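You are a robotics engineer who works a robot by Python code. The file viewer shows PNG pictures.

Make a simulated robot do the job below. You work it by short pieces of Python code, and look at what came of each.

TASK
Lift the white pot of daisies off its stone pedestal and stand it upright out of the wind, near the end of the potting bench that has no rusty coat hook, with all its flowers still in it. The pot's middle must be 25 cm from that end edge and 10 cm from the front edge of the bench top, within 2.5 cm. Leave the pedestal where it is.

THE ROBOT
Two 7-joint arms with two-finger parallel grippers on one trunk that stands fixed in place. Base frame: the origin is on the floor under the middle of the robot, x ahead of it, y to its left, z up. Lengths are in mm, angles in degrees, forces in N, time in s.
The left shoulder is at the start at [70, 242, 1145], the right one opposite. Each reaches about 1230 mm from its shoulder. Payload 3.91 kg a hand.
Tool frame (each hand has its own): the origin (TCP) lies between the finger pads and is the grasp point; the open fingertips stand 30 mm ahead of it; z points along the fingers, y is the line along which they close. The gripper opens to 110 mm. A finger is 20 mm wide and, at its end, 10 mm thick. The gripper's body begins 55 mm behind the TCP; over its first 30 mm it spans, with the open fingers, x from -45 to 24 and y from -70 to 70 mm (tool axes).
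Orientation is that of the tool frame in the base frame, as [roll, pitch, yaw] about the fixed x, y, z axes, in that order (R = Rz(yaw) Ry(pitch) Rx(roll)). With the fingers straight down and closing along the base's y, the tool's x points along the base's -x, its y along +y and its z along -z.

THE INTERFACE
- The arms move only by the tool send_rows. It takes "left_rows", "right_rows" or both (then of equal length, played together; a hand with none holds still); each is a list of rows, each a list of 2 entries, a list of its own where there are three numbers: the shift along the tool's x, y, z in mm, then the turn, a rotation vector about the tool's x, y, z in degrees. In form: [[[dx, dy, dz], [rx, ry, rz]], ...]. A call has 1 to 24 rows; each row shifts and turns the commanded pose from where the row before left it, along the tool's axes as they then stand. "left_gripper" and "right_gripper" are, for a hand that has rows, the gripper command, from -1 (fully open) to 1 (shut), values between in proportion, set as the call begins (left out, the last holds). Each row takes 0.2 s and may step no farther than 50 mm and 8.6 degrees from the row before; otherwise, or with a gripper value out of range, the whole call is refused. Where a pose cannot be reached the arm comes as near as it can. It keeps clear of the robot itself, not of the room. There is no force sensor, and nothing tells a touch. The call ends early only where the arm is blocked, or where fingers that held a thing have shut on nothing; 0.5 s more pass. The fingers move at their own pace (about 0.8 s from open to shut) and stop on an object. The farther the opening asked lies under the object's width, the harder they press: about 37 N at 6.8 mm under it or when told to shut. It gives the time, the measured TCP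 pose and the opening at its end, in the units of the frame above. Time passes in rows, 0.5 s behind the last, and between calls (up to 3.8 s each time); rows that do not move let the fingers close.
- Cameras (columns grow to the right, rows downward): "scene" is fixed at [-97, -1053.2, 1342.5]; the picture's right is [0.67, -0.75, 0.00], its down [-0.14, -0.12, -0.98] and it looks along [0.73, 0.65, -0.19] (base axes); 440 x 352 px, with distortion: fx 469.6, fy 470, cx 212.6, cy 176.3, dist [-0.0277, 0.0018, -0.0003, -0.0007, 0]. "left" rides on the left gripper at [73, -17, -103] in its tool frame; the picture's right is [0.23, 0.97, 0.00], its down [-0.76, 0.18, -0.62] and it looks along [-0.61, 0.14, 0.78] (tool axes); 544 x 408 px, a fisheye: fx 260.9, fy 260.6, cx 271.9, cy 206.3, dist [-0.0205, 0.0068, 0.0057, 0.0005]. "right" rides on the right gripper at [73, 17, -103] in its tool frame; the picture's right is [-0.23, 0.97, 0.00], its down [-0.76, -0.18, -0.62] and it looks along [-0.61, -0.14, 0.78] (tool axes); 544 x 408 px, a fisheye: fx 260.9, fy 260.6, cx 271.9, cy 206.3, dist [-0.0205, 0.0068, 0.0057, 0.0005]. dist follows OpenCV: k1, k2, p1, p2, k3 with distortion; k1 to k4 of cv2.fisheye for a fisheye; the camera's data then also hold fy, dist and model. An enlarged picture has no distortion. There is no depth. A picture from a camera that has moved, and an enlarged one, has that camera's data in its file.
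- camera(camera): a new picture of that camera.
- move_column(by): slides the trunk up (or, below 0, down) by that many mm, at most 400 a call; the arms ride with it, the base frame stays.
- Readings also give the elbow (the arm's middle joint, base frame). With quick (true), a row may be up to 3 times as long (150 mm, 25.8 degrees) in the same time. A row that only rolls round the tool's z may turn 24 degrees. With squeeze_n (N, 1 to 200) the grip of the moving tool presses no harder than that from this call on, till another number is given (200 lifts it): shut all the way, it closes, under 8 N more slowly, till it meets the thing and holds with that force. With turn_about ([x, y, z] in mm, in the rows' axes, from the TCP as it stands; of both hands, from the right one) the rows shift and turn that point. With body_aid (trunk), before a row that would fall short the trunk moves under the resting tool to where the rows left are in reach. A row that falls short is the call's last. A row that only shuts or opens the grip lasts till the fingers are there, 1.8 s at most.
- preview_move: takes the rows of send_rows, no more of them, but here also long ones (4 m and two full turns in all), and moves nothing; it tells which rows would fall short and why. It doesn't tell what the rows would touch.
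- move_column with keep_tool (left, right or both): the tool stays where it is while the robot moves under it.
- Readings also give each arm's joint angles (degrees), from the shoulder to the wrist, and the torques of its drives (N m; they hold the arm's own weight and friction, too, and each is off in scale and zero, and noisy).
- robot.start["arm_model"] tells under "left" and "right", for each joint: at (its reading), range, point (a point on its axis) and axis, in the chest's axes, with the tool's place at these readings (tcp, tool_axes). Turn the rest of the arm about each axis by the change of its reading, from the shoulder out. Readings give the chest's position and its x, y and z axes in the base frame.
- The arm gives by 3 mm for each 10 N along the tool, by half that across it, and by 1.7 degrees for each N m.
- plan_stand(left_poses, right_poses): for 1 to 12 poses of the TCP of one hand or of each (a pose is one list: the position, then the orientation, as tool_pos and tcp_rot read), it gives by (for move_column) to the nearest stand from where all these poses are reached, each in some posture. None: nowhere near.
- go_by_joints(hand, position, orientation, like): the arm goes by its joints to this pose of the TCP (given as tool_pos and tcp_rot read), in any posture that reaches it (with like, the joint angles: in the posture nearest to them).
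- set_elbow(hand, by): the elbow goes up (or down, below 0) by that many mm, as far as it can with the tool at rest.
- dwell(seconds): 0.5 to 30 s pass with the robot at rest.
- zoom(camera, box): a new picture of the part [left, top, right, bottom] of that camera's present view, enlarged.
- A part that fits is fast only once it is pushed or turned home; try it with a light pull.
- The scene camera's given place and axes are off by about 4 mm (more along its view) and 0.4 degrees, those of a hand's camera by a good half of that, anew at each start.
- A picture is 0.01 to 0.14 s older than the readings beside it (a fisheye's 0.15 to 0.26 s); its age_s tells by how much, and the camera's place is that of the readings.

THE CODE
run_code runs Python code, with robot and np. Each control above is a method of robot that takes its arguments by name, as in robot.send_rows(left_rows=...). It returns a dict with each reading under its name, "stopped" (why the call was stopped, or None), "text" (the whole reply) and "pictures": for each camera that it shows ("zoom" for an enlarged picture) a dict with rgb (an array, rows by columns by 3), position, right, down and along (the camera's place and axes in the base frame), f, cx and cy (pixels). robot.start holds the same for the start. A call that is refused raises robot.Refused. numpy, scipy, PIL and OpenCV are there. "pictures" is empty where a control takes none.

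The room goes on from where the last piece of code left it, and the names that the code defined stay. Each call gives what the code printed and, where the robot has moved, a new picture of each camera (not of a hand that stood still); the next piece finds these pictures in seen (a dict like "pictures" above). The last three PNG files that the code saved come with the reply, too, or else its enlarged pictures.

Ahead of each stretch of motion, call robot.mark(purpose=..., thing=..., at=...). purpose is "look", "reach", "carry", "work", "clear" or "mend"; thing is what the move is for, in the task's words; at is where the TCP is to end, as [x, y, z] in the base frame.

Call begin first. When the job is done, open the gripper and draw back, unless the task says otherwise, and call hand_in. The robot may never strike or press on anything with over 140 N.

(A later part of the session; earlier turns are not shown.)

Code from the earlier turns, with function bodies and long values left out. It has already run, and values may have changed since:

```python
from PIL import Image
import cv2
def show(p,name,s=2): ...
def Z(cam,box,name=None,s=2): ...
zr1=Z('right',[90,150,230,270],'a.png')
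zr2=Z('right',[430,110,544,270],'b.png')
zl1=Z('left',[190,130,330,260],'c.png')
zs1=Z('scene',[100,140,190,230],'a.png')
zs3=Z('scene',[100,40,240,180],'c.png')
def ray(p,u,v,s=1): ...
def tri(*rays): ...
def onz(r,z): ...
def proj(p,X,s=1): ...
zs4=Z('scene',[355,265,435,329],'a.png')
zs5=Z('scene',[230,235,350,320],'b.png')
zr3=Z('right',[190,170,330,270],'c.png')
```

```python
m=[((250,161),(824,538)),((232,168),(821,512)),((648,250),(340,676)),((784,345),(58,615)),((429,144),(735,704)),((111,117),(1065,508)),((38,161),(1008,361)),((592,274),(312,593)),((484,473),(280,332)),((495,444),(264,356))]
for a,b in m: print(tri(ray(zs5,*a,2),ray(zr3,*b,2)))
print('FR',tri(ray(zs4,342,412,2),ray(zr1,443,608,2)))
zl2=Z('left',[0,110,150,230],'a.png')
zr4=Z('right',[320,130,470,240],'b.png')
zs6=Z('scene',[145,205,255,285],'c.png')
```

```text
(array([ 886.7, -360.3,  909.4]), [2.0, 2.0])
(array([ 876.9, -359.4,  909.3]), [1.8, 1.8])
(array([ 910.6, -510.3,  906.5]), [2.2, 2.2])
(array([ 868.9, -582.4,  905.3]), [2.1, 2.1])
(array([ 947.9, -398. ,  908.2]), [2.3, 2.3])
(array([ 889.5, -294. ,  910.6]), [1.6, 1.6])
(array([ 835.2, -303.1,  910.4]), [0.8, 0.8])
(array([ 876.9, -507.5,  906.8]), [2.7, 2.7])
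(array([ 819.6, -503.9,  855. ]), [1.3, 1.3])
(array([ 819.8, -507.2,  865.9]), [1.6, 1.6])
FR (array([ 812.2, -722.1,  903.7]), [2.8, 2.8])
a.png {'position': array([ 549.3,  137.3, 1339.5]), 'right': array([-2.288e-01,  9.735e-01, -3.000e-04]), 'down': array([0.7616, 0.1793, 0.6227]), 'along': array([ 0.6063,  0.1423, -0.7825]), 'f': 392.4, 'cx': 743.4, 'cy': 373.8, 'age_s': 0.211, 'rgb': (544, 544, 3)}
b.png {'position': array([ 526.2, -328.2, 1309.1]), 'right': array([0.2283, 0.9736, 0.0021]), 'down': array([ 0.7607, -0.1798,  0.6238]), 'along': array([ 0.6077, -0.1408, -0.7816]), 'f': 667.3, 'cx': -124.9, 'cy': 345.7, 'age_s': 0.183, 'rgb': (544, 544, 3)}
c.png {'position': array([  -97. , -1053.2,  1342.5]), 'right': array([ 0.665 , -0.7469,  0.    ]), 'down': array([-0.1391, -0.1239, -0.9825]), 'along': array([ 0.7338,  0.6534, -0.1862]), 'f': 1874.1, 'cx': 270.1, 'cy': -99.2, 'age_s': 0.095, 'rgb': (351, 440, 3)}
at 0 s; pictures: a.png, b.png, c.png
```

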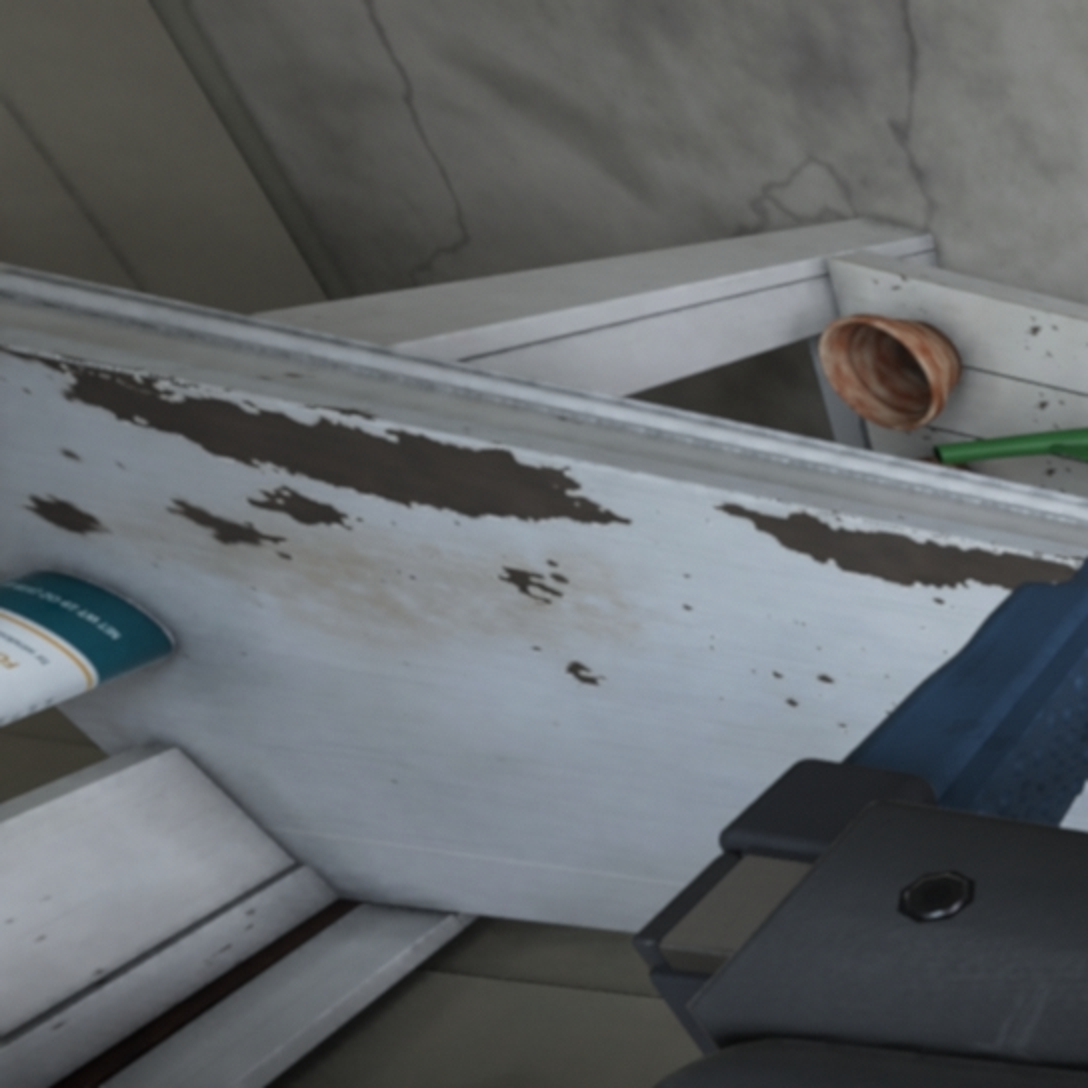

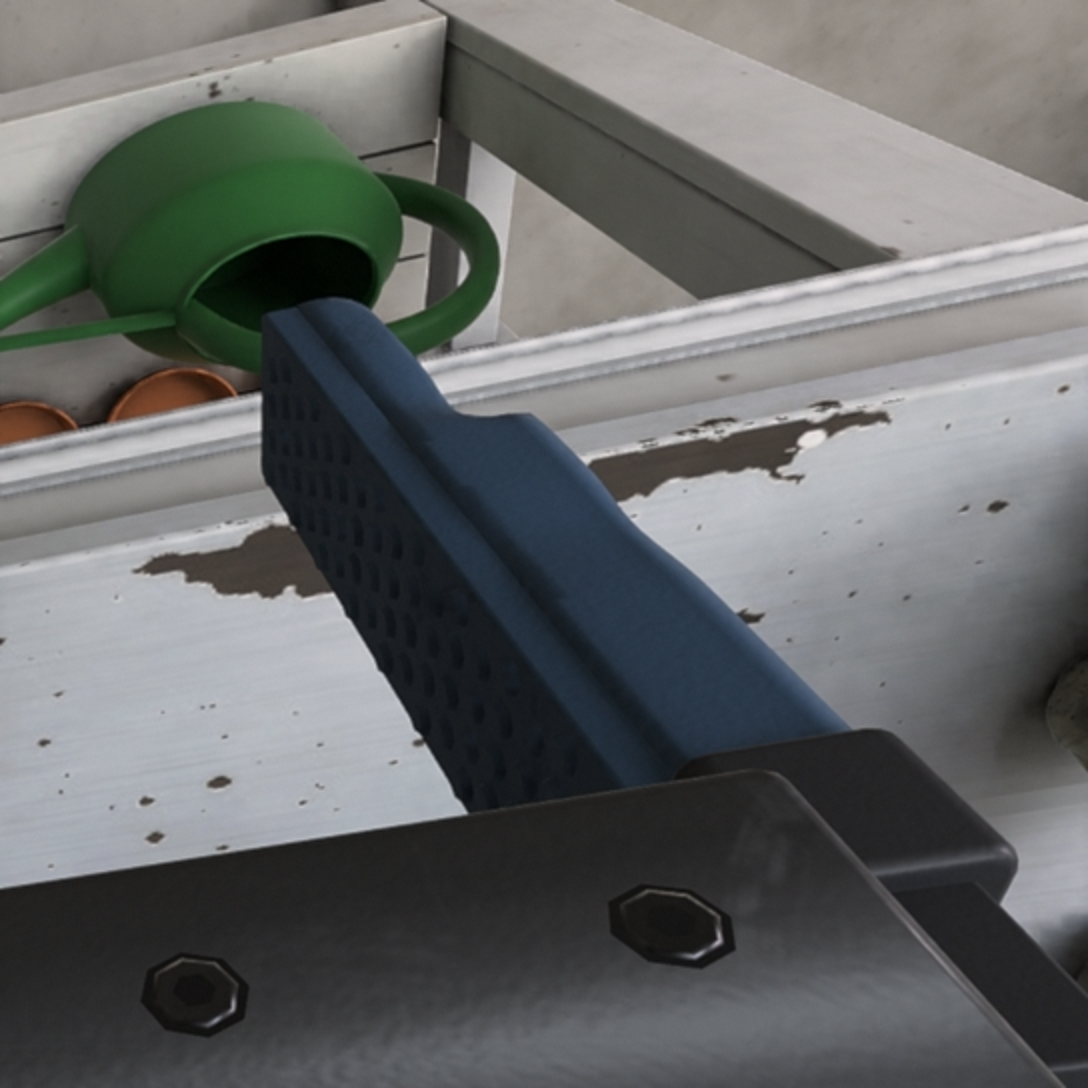

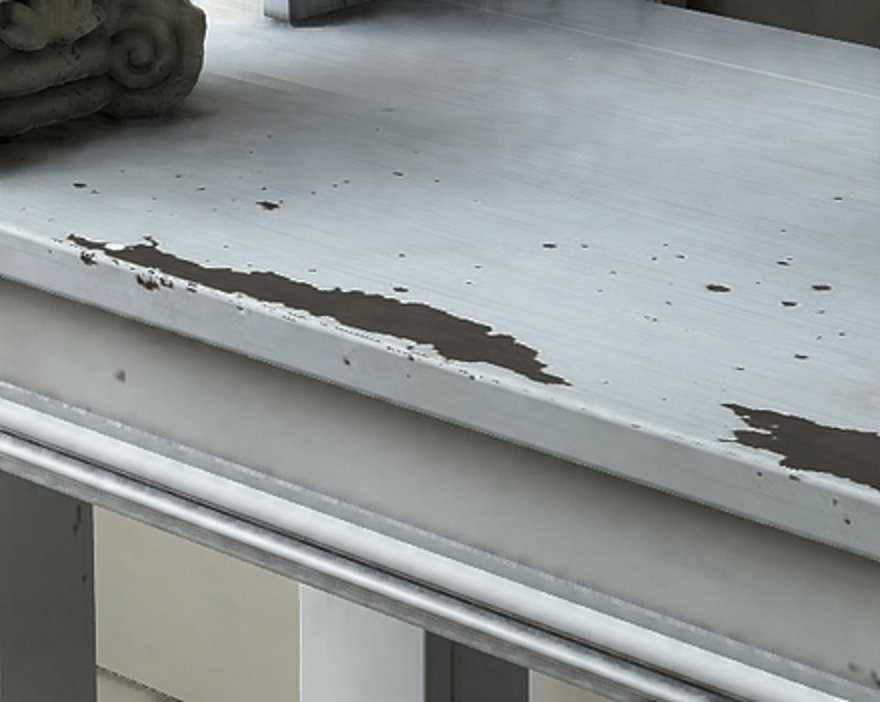

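```python
from scipy.optimize import least_squares
from scipy.spatial.transform import Rotation as Rot
OFF={'s':np.zeros(6),'l':np.zeros(6),'r':np.zeros(6)}
def cor(p,c,off=None):
    o=(off or OFF)[c]
    R=np.stack([p['right'],p['down'],p['along']],1)
    R2=R@Rot.from_rotvec(np.radians(o[3:])).as_matrix()
    q=dict(p); q['position']=p['position']+R@o[:3]; q['right'],q['down'],q['along']=R2.T
    return q
# (on top plane?, [(cam,pic,u,v)])
obs=[
(0,[('s',zs1,114,597),('l',zl1,820,432),('r',zr2,742,342)]),
(1,[('s',zs1,398,669),('l',zl1,147,326),('r',zr2,295,446)]),
(0,[('s',zs1,318,665),('l',zl1,297,313),('r',zr2,385,405)]),
(1,[('s',zs1,156,588),('l',zl1,775,471),('r',zr2,702,379)]),
(1,[('s',zs5,250,161),('r',zr3,824,538),('l',zl2,560,578)]),
(1,[('s',zs5,232,168),('r',zr3,821,512),('l',zl2,552,563)]),
(1,[('s',zs5,648,250),('r',zr3,340,676),('l',zl2,284,556)]),
(1,[('s',zs5,784,345),('r',zr3,58,615),('l',zl2,71,455)]),
(1,[('s',zs5,429,144),('r',zr3,735,704),('l',zl2,536,648)]),
(1,[('s',zs5,111,117),('r',zr3,1065,508),('l',zl2,687,607)]),
(1,[('s',zs5,38,161),('r',zr3,1008,361),('l',zl2,631,521)]),
(1,[('s',zs6,717,288),('r',zr4,219,782),('l',zl2,825,678)]),
(1,[('s',zs6,821,288),('r',zr4,155,837),('l',zl2,792,702)]),
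(1,[('s',zs6,789,304),('r',zr4,147,801),('l',zl2,777,675)]),
(1,[('s',zs6,80,185),('r',zr4,997,507),('l',zl1,50,447)]),
(0,[('s',zs5,484,473),('r',zr3,280,332)]),
(0,[('s',zs1,409,102),('r',zr2,866,803)]),
(0,[('s',zs1,495,15),('r',zr2,878,982)]),
(0,[('r',zr3,780,60),('l',zl2,940,454)]),
]
def BA(obs,verbose=True):
    X0=[tri(*[ray(p,u,v,2) for c,p,u,v in o])[0] for _,o in obs]
    def res(x):
        off={'s':x[0:6],'l':x[6:12],'r':x[12:18]}; z=x[18]; P=x[19:].reshape(-1,3)
        r=list(x[0:6]/np.array([3,3,5,.3,.3,.3]))+list(x[6:12]/np.array([1.6,1.6,2.5,.16,.16,.16]))+list(x[12:18]/np.array([1.6,1.6,2.5,.16,.16,.16]))
        for (pl,o),X in zip(obs,P):
            if pl: r.append((X[2]-z)/0.7)
            for c,p,u,v in o:
                r+=list((proj(cor(p,c,off),X,2)[0]-[u,v])/(1.5 if pl else 3))
        return np.array(r)
    s=least_squares(res,np.r_[np.zeros(18),908,np.ravel(X0)],loss='soft_l1')
    x=s.x; OFF.update({'s':x[0:6],'l':x[6:12],'r':x[12:18]})
    cov=np.linalg.inv(s.jac.T@s.jac)
    if verbose:
        print({k:v.round(2) for k,v in OFF.items()},'z',x[18],np.sqrt(cov[18,18]),'rms',np.sqrt(np.mean(s.fun**2)),np.abs(s.fun).max())
        print(x[19:].reshape(-1,3).round(1))
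    return x[18]
np.set_printoptions(suppress=True,linewidth=160)
ZT=BA(obs)
def R_(c,p,u,v): return ray(cor(p,c),u,v,2)
print('FR',tri(R_('s',zs4,342,412),R_('r',zr1,443,608)), onz(R_('s',zs4,342,412),ZT))
print('end edge',onz(R_('s',zs4,795,117),ZT),onz(R_('s',zs4,600,240),ZT), 'front',onz(R_('s',zs4,30,332),ZT),onz(R_('s',zs5,10,195),ZT),onz(R_('s',zs6,10,230),ZT))
print('ped FR top',tri(R_('s',zs1,378,458),R_('l',zl1,205,595),R_('r',zr2,505,545)))
print('ped FL top',tri(R_('s',zs1,205,410),R_('l',zl1,715,700),R_('r',zr2,850,502)))
print('ped BR top',tri(R_('s',zs1,615,404),R_('r',zr2,372,762)))
print('can',onz(R_('s',zs4,164,30),ZT),onz(R_('s',zs4,464,68),ZT))
print('upright',tri(R_('s',zs1,721,497),R_('r',zr2,297,800)))
```

```text
{'s': array([ 0.26,  1.35,  2.95, -0.35,  0.06, -0.14]), 'l': array([ 0.26,  0.34,  1.07, -0.1 ,  0.19, -0.05]), 'r': array([-0.61, -0.09, -2.43,  0.07, -0.07,  0.06])} z 899.9981526411942 3.089175137506752 rms 0.29688084367489936 1.1694561222601338
[[ 811.2  250.9  898.2]
 [ 819.9   70.3  900. ]
 [ 809.   107.6  896.5]
 [ 825.8  241.8  900.1]
 [ 892.1 -360.8  900. ]
 [ 881.9 -360.1  900.2]
 [ 912.9 -513.   900.1]
 [ 869.6 -585.7  900. ]
 [ 952.5 -399.4  900.1]
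 [ 896.4 -293.   900. ]
 [ 841.  -302.7  900.1]
 [ 934.8 -224.3  900. ]
 [ 961.5 -251.8  899.8]
 [ 939.1 -254.3  899.9]
 [ 864.    47.2  899.9]
 [ 821.  -506.8  848.3]
 [ 808.5   39.9 1137. ]
 [ 850.5   37.1 1167.3]
 [ 953.5 -361.4  494.8]]
FR (array([ 811. , -725.6,  900.3]), [1.0, 1.0]) [ 813.6 -725.3  900. ]
end edge [1019.1 -743.8  900. ] [ 925.8 -734.5  900. ] front [ 806.6 -665.9  900. ] [ 807.  -316.6  900. ] [806.8  22.9 900. ]
ped FR top (array([838. , 101.3, 979.3]), [0.7, 2.2, 2.7])
ped FL top (array([844.5, 227. , 979.2]), [0.3, 0.3, 0.6])
ped BR top (array([966.9,  98.2, 981.2]), [0.5, 0.5])
can [ 974.7 -620.7  900. ] [ 998.2 -679.8  900. ]
upright (array([1101.2,  168.7,  901.7]), [0.2, 0.2])
at 0 s; pictures: none, as the robot has not moved
```

```python
print('left end',onz(R_('l',zl1,820,432),900),onz(R_('l',zl1,715,735),900),onz(R_('l',zl1,628,985),900),onz(R_('r',zr2,390,843),900),onz(R_('s',zs1,690,458),900))
for uv in [(333,524),(560,368),(795,200),(878,130),(10,420)]:
    print(uv,onz(R_('s',zs4,*uv),874),onz(R_('s',zs4,*uv),872))
zs7=Z('scene',[290,220,440,340])
def ortho(c,p,x0,x1,y0,y1,z,sc=2):
    xs=np.arange(x1,x0,-1/sc); ys=np.arange(y1,y0,-1/sc)
    Y,X=np.meshgrid(ys,xs)
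    uv=proj(cor(p,c),np.stack([X.ravel(),Y.ravel(),np.full(X.size,z)],1)).reshape(*X.shape,2).astype(np.float32)
    im=cv2.remap(p['rgb'].astype(np.uint8),uv[...,0],uv[...,1],cv2.INTER_CUBIC)
    for x in range(int(np.ceil(x0/50))*50,int(x1),50):
        for y in range(int(np.ceil(y0/50))*50,int(y1),50):
            cv2.drawMarker(im,(int((y1-y)*sc),int((x1-x)*sc)),(255,0,0),cv2.MARKER_CROSS,7,1)
        cv2.putText(im,str(x),(2,int((x1-x)*sc)),0,0.45,(255,255,0))
    for y in range(int(np.ceil(y0/50))*50,int(y1),50): cv2.putText(im,str(y),(int((y1-y)*sc)-20,12),0,0.45,(255,255,0))
    return im
Image.fromarray(ortho('s',zs7,760,1200,-800,-350,900)).save('a.png')
zs8=Z('scene',[112,145,172,205],'b.png')
zr5=Z('right',[485,170,544,250],'c.png')
```

```text
left end [810.8 250.2 900. ] [923.4 250.5 900. ] [1041.5  250.6  900. ] [1167.7  250.8  900. ] [1150.3  241.2  900. ]
(333, 524) [ 819.4 -723.2  874. ] [ 823.3 -721.8  872. ]
(560, 368) [ 916.9 -731.7  874. ] [ 921.2 -730.3  872. ]
(795, 200) [1036.5 -740.6  874. ] [1041.4 -739.3  872. ]
(878, 130) [1089.8 -742.3  874. ] [1094.9 -740.9  872. ]
(10, 420) [ 819.  -657.6  874. ] [ 822.9 -655.9  872. ]
None {'position': array([  -97. , -1053.2,  1342.5]), 'right': array([ 0.665 , -0.7469,  0.    ]), 'down': array([-0.1391, -0.1239, -0.9825]), 'along': array([ 0.7338,  0.6534, -0.1862]), 'f': 1353.7, 'cx': -223.4, 'cy': -126.1, 'age_s': 0.095, 'rgb': (351, 440, 3)}
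b.png {'position': array([  -97. , -1053.2,  1342.5]), 'right': array([ 0.665 , -0.7469,  0.    ]), 'down': array([-0.1391, -0.1239, -0.9825]), 'along': array([ 0.7338,  0.6534, -0.1862]), 'f': 2745.3, 'cx': 633.0, 'cy': 182.8, 'age_s': 0.095, 'rgb': (351, 440, 3)}
c.png {'position': array([ 526.2, -328.2, 1309.1]), 'right': array([0.2283, 0.9736, 0.0021]), 'down': array([ 0.7607, -0.1798,  0.6238]), 'along': array([ 0.6077, -0.1408, -0.7816]), 'f': 788.5, 'cx': -852.3, 'cy': 252.2, 'age_s': 0.183, 'rgb': (544, 544, 3)}
at 0 s; pictures: a.png, b.png, c.png
```

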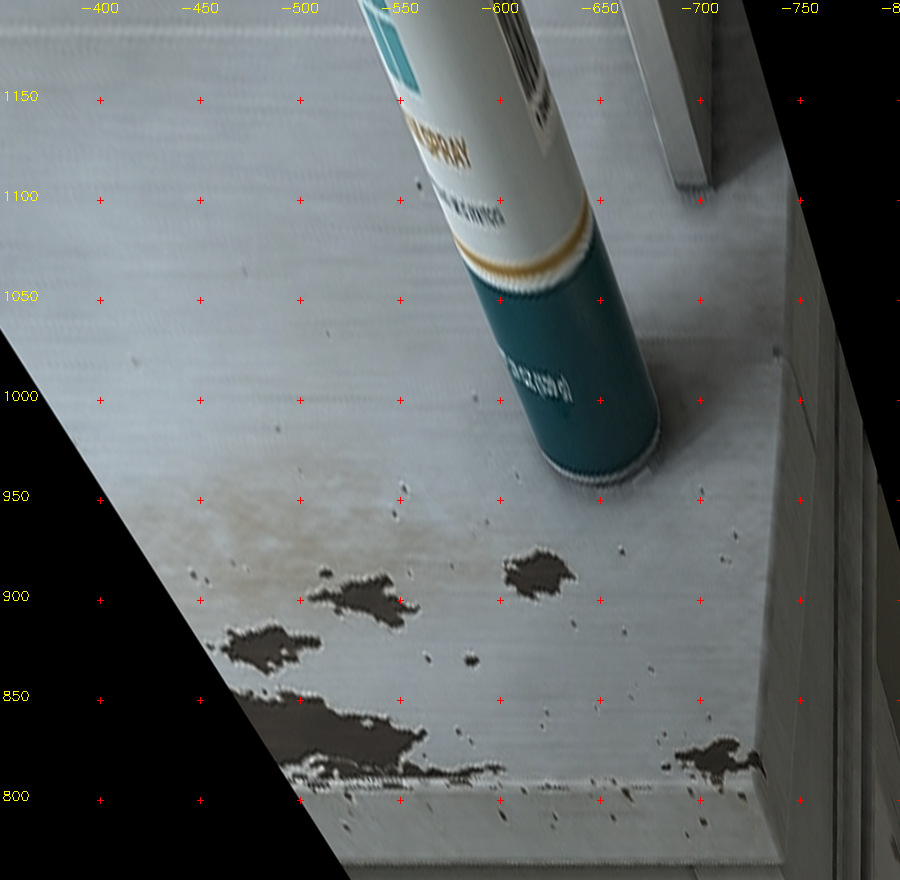

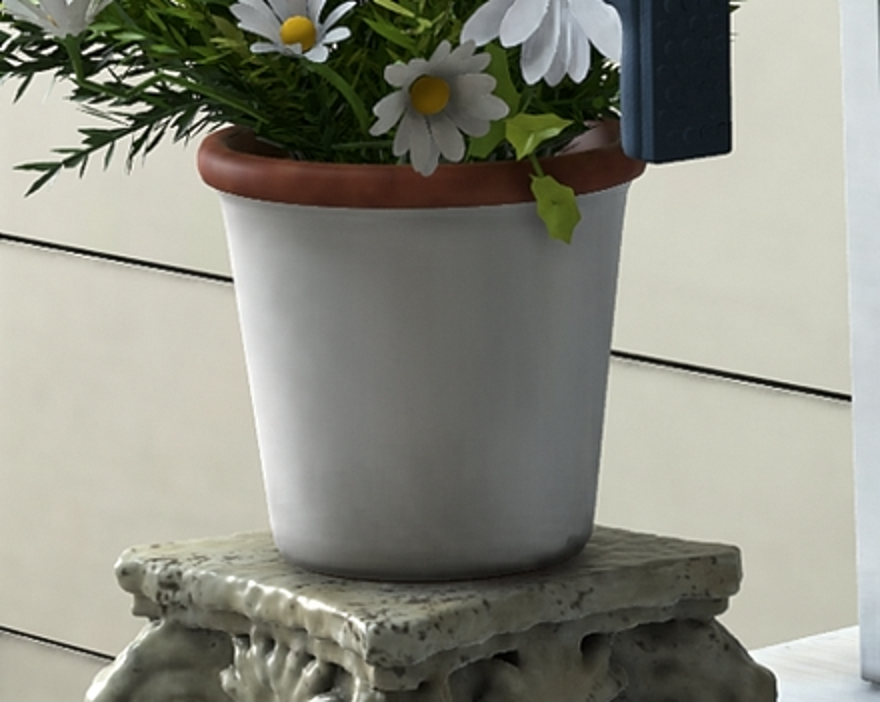

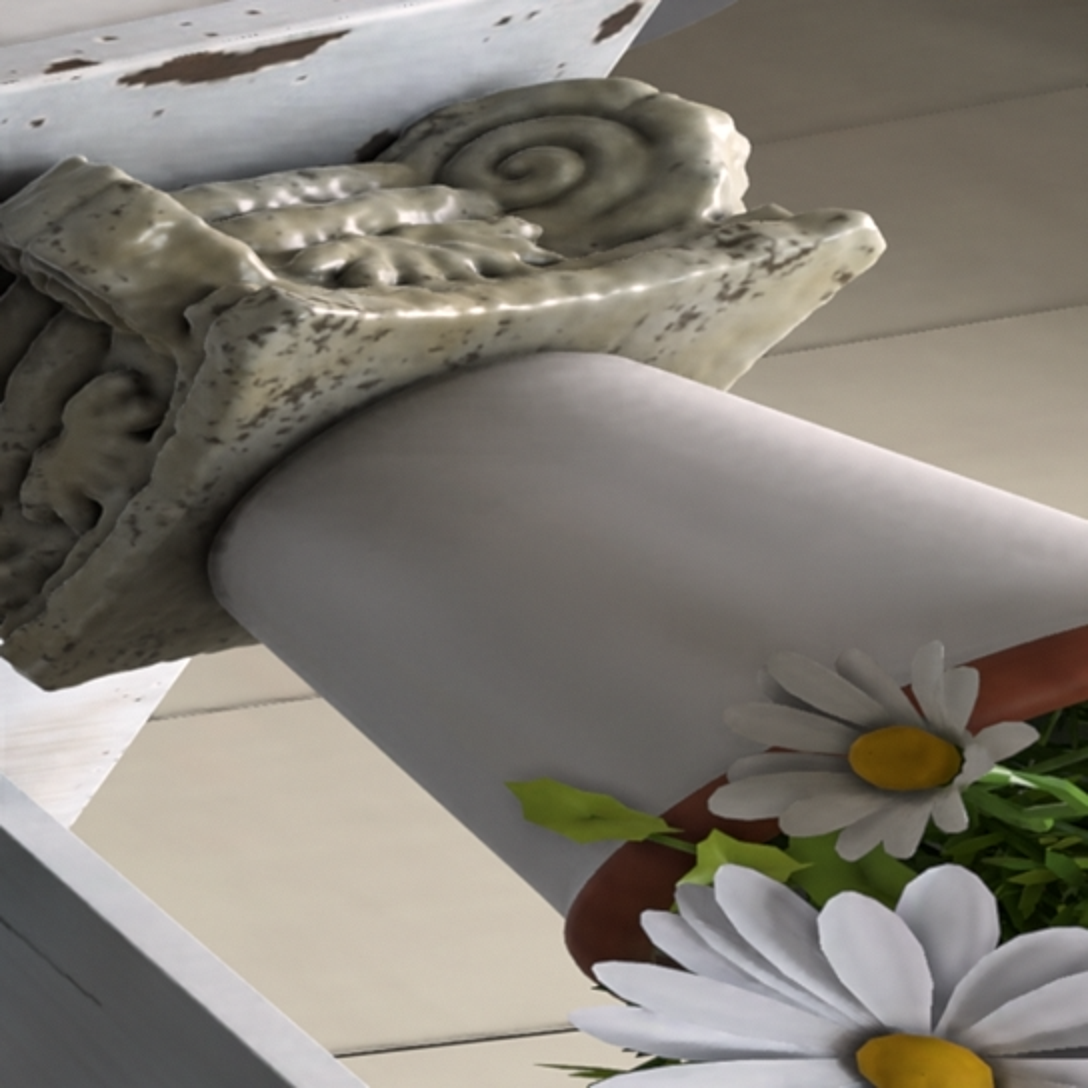

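```python
sil=[R_('s',zs8,*uv) for uv in [(233,282),(272,532),(611,352),(595,524),(223,212),(626,205)]]+\
    [R_('r',zr5,*uv) for uv in [(728,391),(1085,518),(260,643),(318,697),(555,908)]]+\
    [R_('l',zl1,*uv) for uv in [(180,912),(225,800),(580,845),(590,930)]]
def cone_d(r,x):
    o,d=r; t=np.linspace(50,2200,8601); P=o+t[:,None]*d
    g=np.hypot(P[:,0]-x[0],P[:,1]-x[1])-(x[2]+x[3]*(P[:,2]-980)); i=g.argmin(); return g[i],P[i,2]
s=least_squares(lambda x:[cone_d(r,x)[0] for r in sil],[905,160,46,0.1],diff_step=1e-4)
POT=s.x;print(POT,[np.round(cone_d(r,POT),1).tolist() for r in sil])
def nearaxis(r):
    o,d=r; t=((POT[:2]-o[:2])@d[:2])/(d[:2]@d[:2]);P=o+t*d;return P.round(1),np.hypot(*(P[:2]-POT[:2])).round(1)
print('rim',nearaxis(R_('s',zs8,196,160)))
print('top',nearaxis(R_('s',zs3,258,335)),'left',nearaxis(R_('s',zs3,22,498)),'low sprig',nearaxis(R_('s',zs8,26,195)))
print('leaf',tri(R_('s',zs8,569,243),R_('r',zr5,506,784)))
print('daisy small',tri(R_('s',zs8,429,95),R_('r',zr5,905,758)))
print('daisy big',tri(R_('s',zs1,495,15),R_('r',zr2,878,982)))
# bottom
for uv in [(430,580),(330,574),(540,571)]: 
    P=onz(R_('s',zs8,*uv),980);print(P,np.hypot(*(P[:2]-POT[:2])))
```

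```text
[904.39030761 158.9136512   45.24103543   0.11331695] [[-0.1, 1062.7], [-0.4, 989.3], [0.2, 1039.5], [0.3, 988.7], [-0.2, 1082.9], [0.5, 1082.4], [0.6, 1003.4], [0.5, 1058.4], [-0.2, 998.8], [0.0, 1017.3], [-0.5, 1080.8], [-0.5, 1029.9], [0.1, 990.4], [-0.1, 990.7], [-0.3, 1020.1]]
rim (array([ 853.7,  197.4, 1098. ]), np.float64(63.7))
top (array([ 890.3,  170.2, 1268.4]), np.float64(18.0)) left (array([ 760.7,  253.1, 1166.1]), np.float64(171.8)) low sprig (array([ 814. ,  223.4, 1089.8]), np.float64(111.0))
leaf (array([ 884.1,   73.6, 1084.7]), [0.2, 0.2])
daisy small (array([ 808.8,   40.3, 1136.8]), [0.1, 0.1])
daisy big (array([ 849.8,   36.3, 1167.5]), [0.1, 0.1])
[884.4 136.7 980. ] 29.884087702523527
[870.  163.5 980. ] 34.69478134444227
[912.8 122.1 980. ] 37.76198936552072
at 0 s; pictures: none, as the robot has not moved
```

```python
p=Z('scene',[380,40,440,130],'a.png')
zc=Z('scene',[130,65,215,135],'b.png')
p=Z('left',[0,200,100,360],'c.png')
def Rm(rpy): return Rot.from_euler('xyz',rpy,degrees=True).as_matrix()
T0=np.array(robot.start['right_tool_pos']);R0=Rm(robot.start['right_tcp_rot'])
for q in [(73,17,-103),(82,19,-95),(95,22,-115),(24,-62,-55),(-45,-62,-55),(24,62,-55),(24,-62,-100),(-45,-62,-100)]:
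    print(q,proj(cor(zc,'s'),T0+R0@np.array(q),2).round())
```

```text
a.png {'position': array([  -97. , -1053.2,  1342.5]), 'right': array([ 0.665 , -0.7469,  0.    ]), 'down': array([-0.1391, -0.1239, -0.9825]), 'along': array([ 0.7338,  0.6534, -0.1862]), 'f': 1809.1, 'cx': -452.3, 'cy': 529.4, 'age_s': 0.095, 'rgb': (351, 440, 3)}
b.png {'position': array([  -97. , -1053.2,  1342.5]), 'right': array([ 0.665 , -0.7469,  0.    ]), 'down': array([-0.1391, -0.1239, -0.9825]), 'along': array([ 0.7338,  0.6534, -0.1862]), 'f': 2347.9, 'cx': 420.6, 'cy': 557.0, 'age_s': 0.095, 'rgb': (351, 440, 3)}
c.png {'position': array([ 549.3,  137.3, 1339.5]), 'right': array([-0.2288,  0.9735, -0.0003]), 'down': array([0.7616, 0.1793, 0.6227]), 'along': array([ 0.6063,  0.1423, -0.7825]), 'f': 249.0, 'cx': 533.8, 'cy': 9.8, 'age_s': 0.211, 'rgb': (544, 544, 3)}
(73, 17, -103) [[203. 352.]]
(82, 19, -95) [[163. 394.]]
(95, 22, -115) [[ 99. 292.]]
(24, -62, -55) [[663. 602.]]
(-45, -62, -55) [[893. 581.]]
(24, 62, -55) [[246. 568.]]
(24, -62, -100) [[661. 372.]]
(-45, -62, -100) [[894. 362.]]
at 0 s; pictures: a.png, b.png, c.png
```

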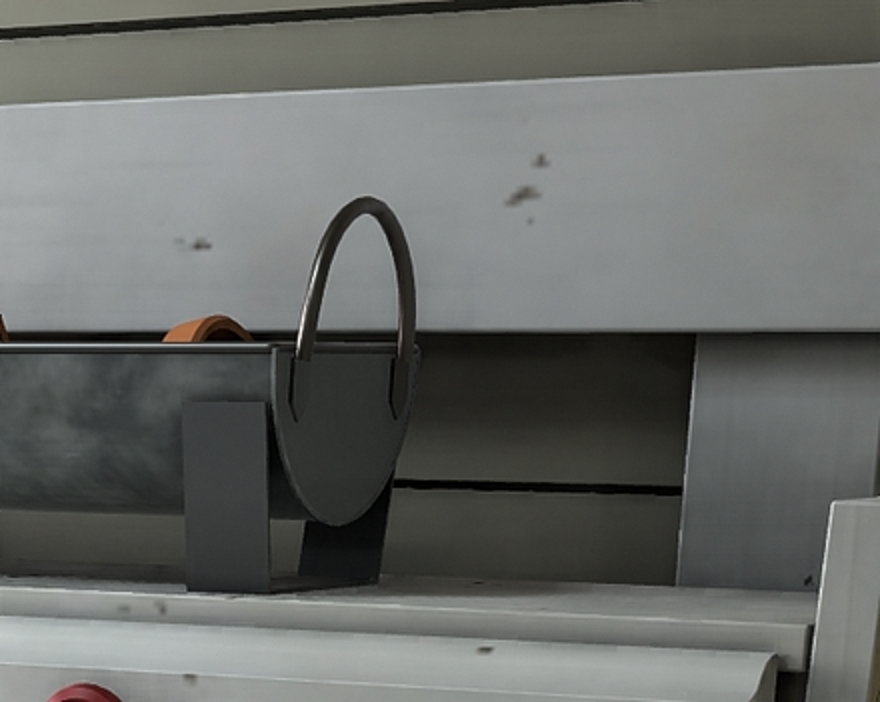

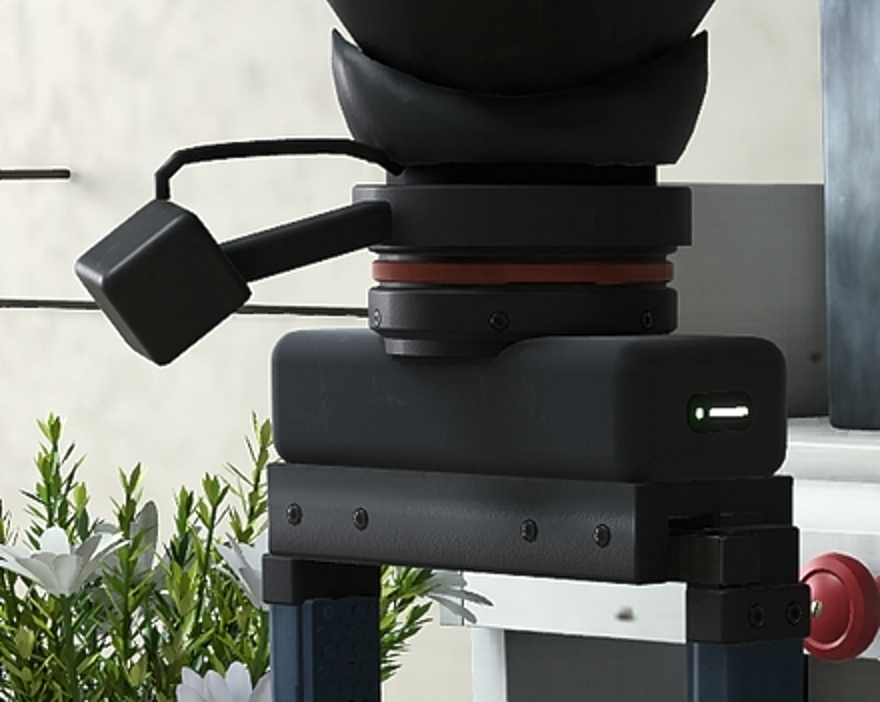

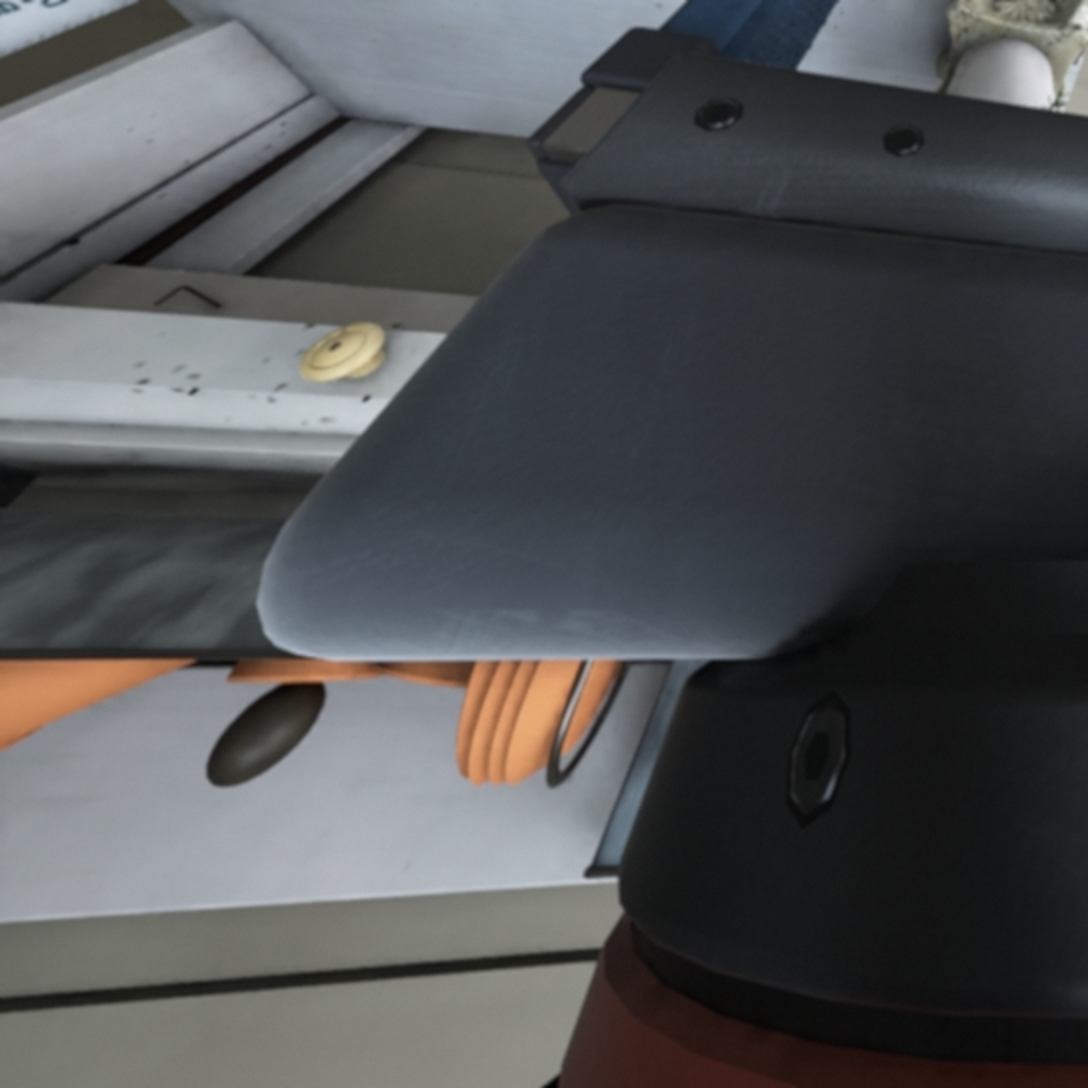

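```python
p=Z('scene',[410,115,440,145],'a.png')
p=Z('scene',[380,130,440,260],'b.png')
p=Z('right',[20,280,130,408],'c.png')
```

```text
a.png {'position': array([  -97. , -1053.2,  1342.5]), 'right': array([ 0.665 , -0.7469,  0.    ]), 'down': array([-0.1391, -0.1239, -0.9825]), 'along': array([ 0.7338,  0.6534, -0.1862]), 'f': 5452.5, 'cx': -2249.0, 'cy': 715.9, 'age_s': 0.095, 'rgb': (351, 440, 3)}
b.png {'position': array([  -97. , -1053.2,  1342.5]), 'right': array([ 0.665 , -0.7469,  0.    ]), 'down': array([-0.1391, -0.1239, -0.9825]), 'along': array([ 0.7338,  0.6534, -0.1862]), 'f': 1258.3, 'cx': -180.6, 'cy': 124.6, 'age_s': 0.095, 'rgb': (351, 440, 3)}
c.png {'position': array([ 526.2, -328.2, 1309.1]), 'right': array([0.2283, 0.9736, 0.0021]), 'down': array([ 0.7607, -0.1798,  0.6238]), 'along': array([ 0.6077, -0.1408, -0.7816]), 'f': 299.3, 'cx': 641.8, 'cy': -98.1, 'age_s': 0.183, 'rgb': (544, 544, 3)}
at 0 s; pictures: a.png, b.png, c.png
```

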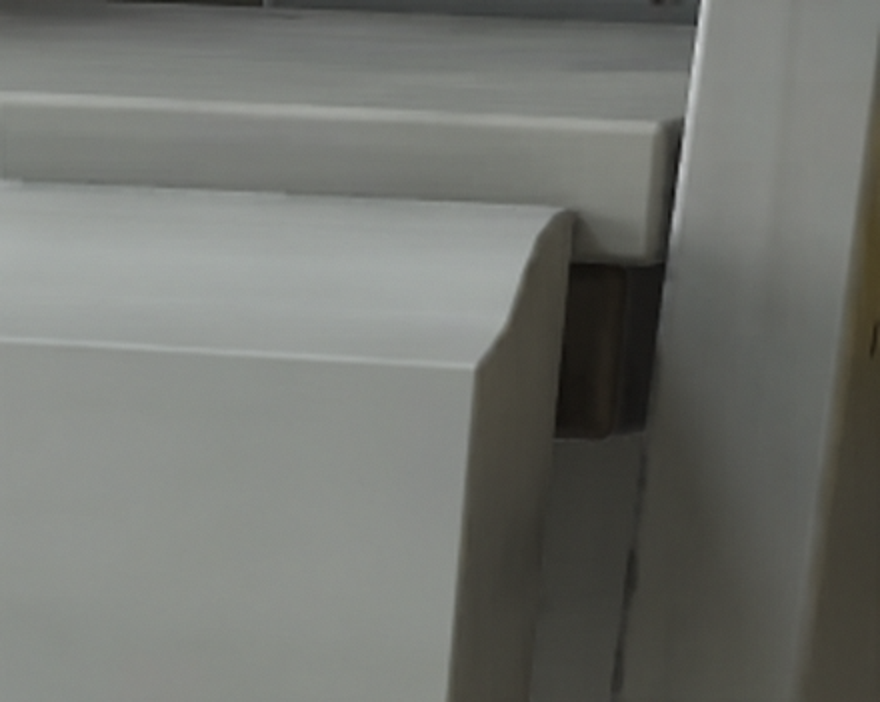

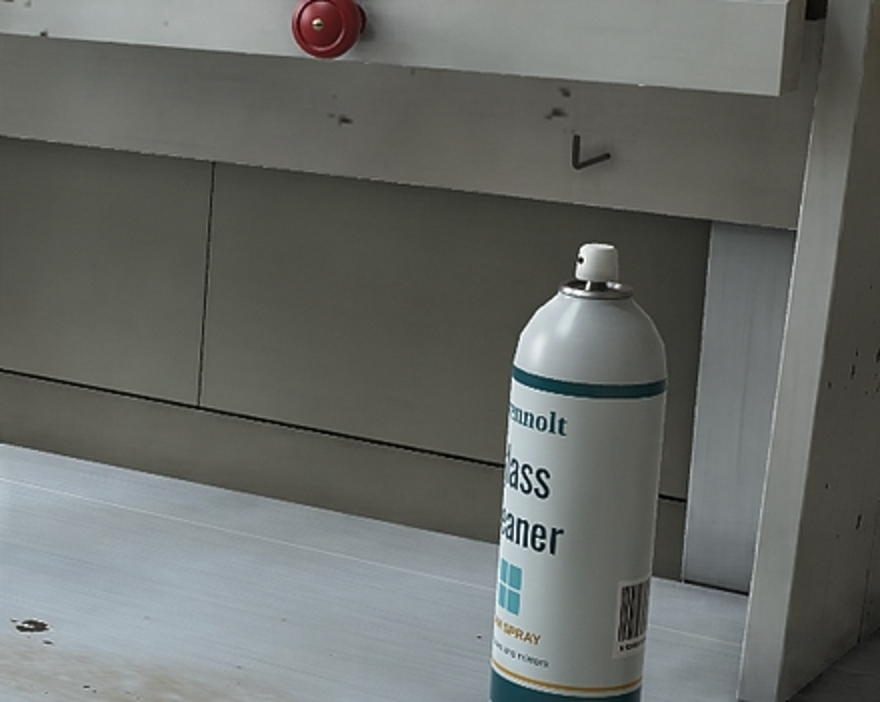

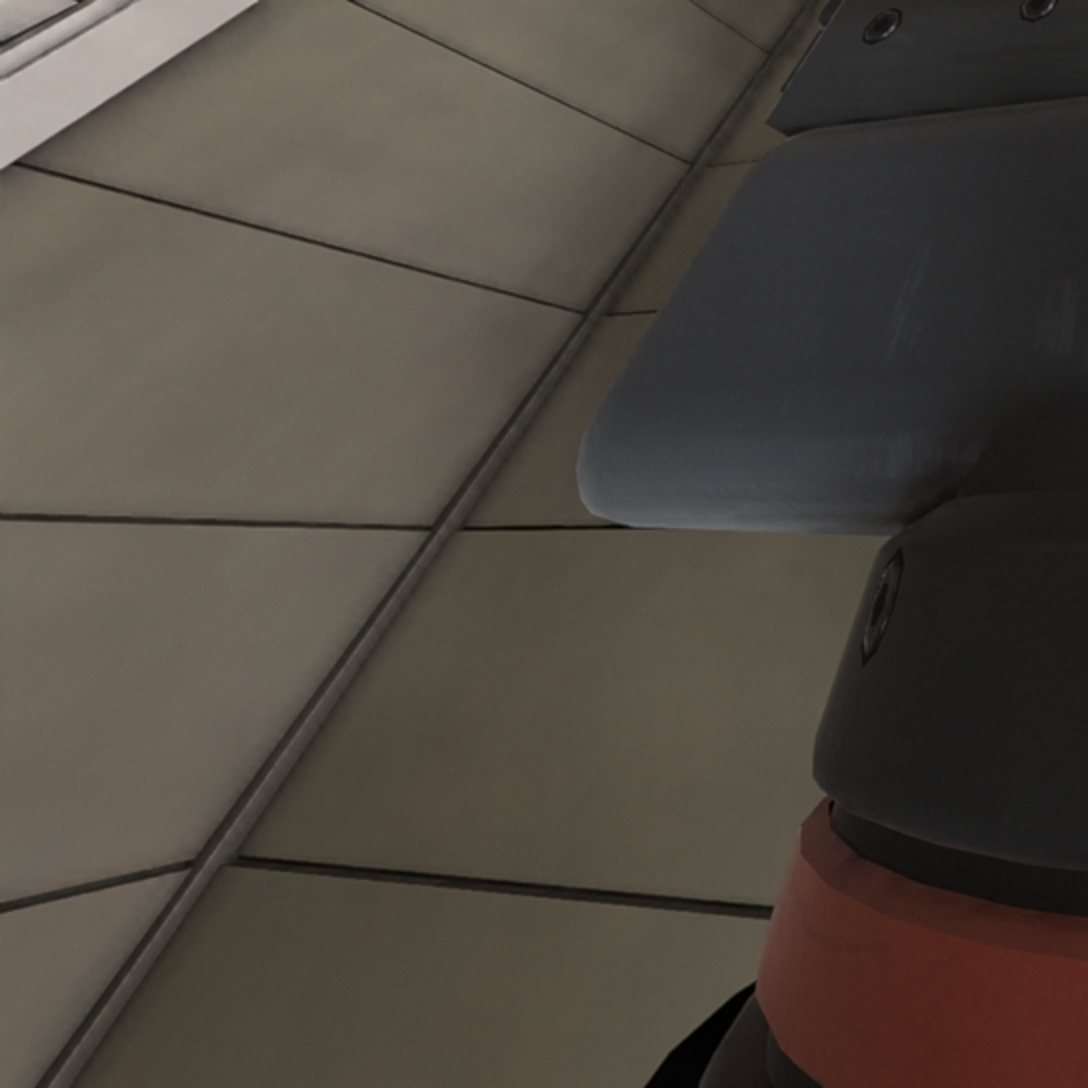

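```python
def Rtool(yaw,el):
    # fingers pointing at azimuth yaw, elevation el; camera underneath
    y=np.radians(yaw);e=np.radians(el)
    z=np.array([np.cos(y)*np.cos(e),np.sin(y)*np.cos(e),np.sin(e)]); yy=np.array([-np.sin(y),np.cos(y),0]); return np.stack([np.cross(yy,z),yy,z],1)
def rpy(R): return Rot.from_matrix(R).as_euler('xyz',degrees=True).round(2).tolist()
def to_rows(p,R,poses):
    rows=[]
    for q,Q in poses:
        rows.append([(R.T@(q-p)).round(3).tolist(),np.degrees(Rot.from_matrix(R.T@Q).as_rotvec()).round(3).tolist()]); p,R=q,Q
    return rows
def ease(n,a=0.3):
    t=(np.arange(n)+.5)/n; v=np.minimum(1,np.minimum(t,1-t)/a); return np.cumsum(v)/v.sum()
def line(p,R,q,Q,n,a=0.3):
    rv=Rot.from_matrix(R.T@Q).as_rotvec()
    return [(p+(np.array(q,float)-p)*s,R@Rot.from_rotvec(rv*s).as_matrix()) for s in ease(n,a)]
last=robot.start
def cur(): return np.array(last['left_tool_pos']),Rm(last['left_tcp_rot'])
p0,Rc=cur()
W1=(np.array([640,330,1170.]),Rtool(-18,-30))
G=(np.array([891,163,1022.]),Rtool(-15,-4))
seq=[W1,(G[0]-150*G[1][:,2],G[1]),G,(G[0]+[0,0,35],G[1]),(np.array([891,-485,1000.]),G[1]),(np.array([891,-485,942.]),G[1]),(np.array([891,-485,942.])-150*G[1][:,2],G[1])]
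print(robot.preview_move(left_rows=to_rows(p0,Rc,seq))['text'])
print(tri(R_('s',zs8,26,195),R_('l',zl1,627,872)))
print(tri(R_('s',zs3,22,498),R_('l',zl1,1050,1045)))
print(tri(R_('s',zs1,58,100),R_('l',zl1,627,872)))
```

```text
every row is in reach
(array([ 792.5,  193.1, 1095.8]), [0.0, 0.0])
(array([ 749.5,  242.8, 1165.1]), [4.5, 4.5])
(array([ 751.9,  185.7, 1131.9]), [3.5, 3.5])
at 0 s; pictures: scene
```

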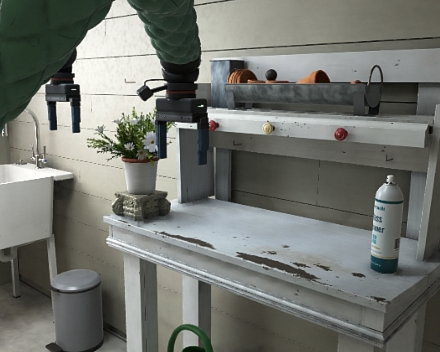

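```python
robot.mark(purpose='reach',thing='white pot of daisies',at=W1[0].tolist())
last=robot.send_rows(left_rows=to_rows(p0,Rc,line(p0,Rc,*W1,12)),left_gripper=-1)
print(last['text'])
```

```text
time_s: 2.9
left_tool_pos: [640.0, 333.7, 1168.6]
left_tcp_rot: [180.0, 60.1, 161.8]
left_opening: 110.1
left_joint angles: [80.8, 81.2, -62.3, 137.6, 62.1, -57.7, 47.0]
left_joint torques: [13.14, 4.51, 15.0, -1.41, -0.02, 0.88, -0.06]
left_elbow: [187.7, 773.7, 1139.5]
right_tool_pos: [599.1, -342.1, 1207.2]
right_tcp_rot: [180.0, 0.1, 179.9]
right_opening: 109.8
right_joint angles: [-15.1, 130.9, 27.1, 119.4, 127.9, -76.9, 40.5]
right_joint torques: [23.9, 24.84, 12.89, -11.12, 0.27, -0.24, 0.03]
right_elbow: [197.1, -637.9, 1491.8]
left joints allow a turn about the tool's z of: [220.0, -120.0]
trunk travel left (down, up): [-590.0, 350.0]
chest position: [6.0, 1.1, 1143.3]
chest axes: [[1.0, 0.0001, -0.0058], [-0.0001, 1.0, -0.0008], [0.0058, 0.0008, 1.0]]
at 3 s; pictures: scene, left
```

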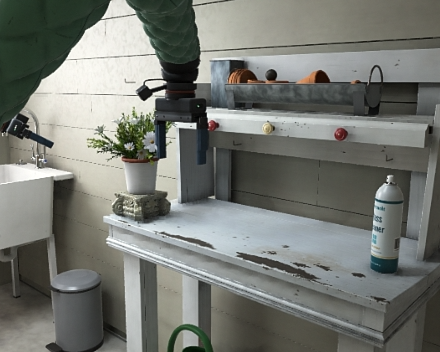

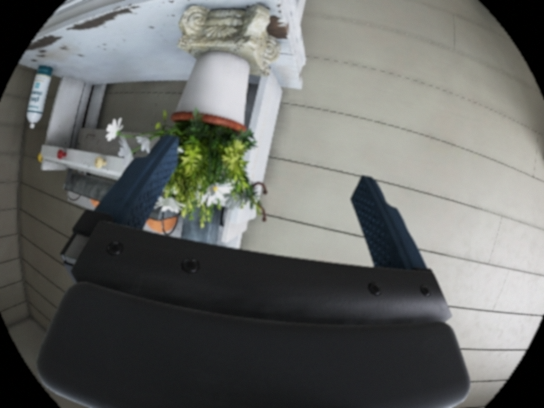

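```python
w1a=Z('left',[220,160,290,235],'a.png')
w1b=Z('left',[160,0,300,140],'b.png')
w1c=Z('left',[10,50,110,190],'c.png')
```

```text
a.png {'position': array([ 514.5,  357. , 1157.8]), 'right': array([ 0.1938,  0.9611, -0.1968]), 'down': array([-0.0944,  0.2179,  0.9714]), 'along': array([ 0.9765, -0.1696,  0.133 ]), 'f': 1846.4, 'cx': 395.3, 'cy': 336.6, 'age_s': 0.23, 'rgb': (544, 544, 3)}
b.png {'position': array([ 514.5,  357. , 1157.8]), 'right': array([ 0.1938,  0.9611, -0.1968]), 'down': array([-0.0944,  0.2179,  0.9714]), 'along': array([ 0.9765, -0.1696,  0.133 ]), 'f': 628.3, 'cx': 419.6, 'cy': 708.2, 'age_s': 0.23, 'rgb': (544, 544, 3)}
c.png {'position': array([ 514.5,  357. , 1157.8]), 'right': array([ 0.1938,  0.9611, -0.1968]), 'down': array([-0.0944,  0.2179,  0.9714]), 'along': array([ 0.9765, -0.1696,  0.133 ]), 'f': 262.6, 'cx': 562.9, 'cy': 562.9, 'age_s': 0.23, 'rgb': (544, 544, 3)}
at 3 s; pictures: a.png, b.png, c.png
```

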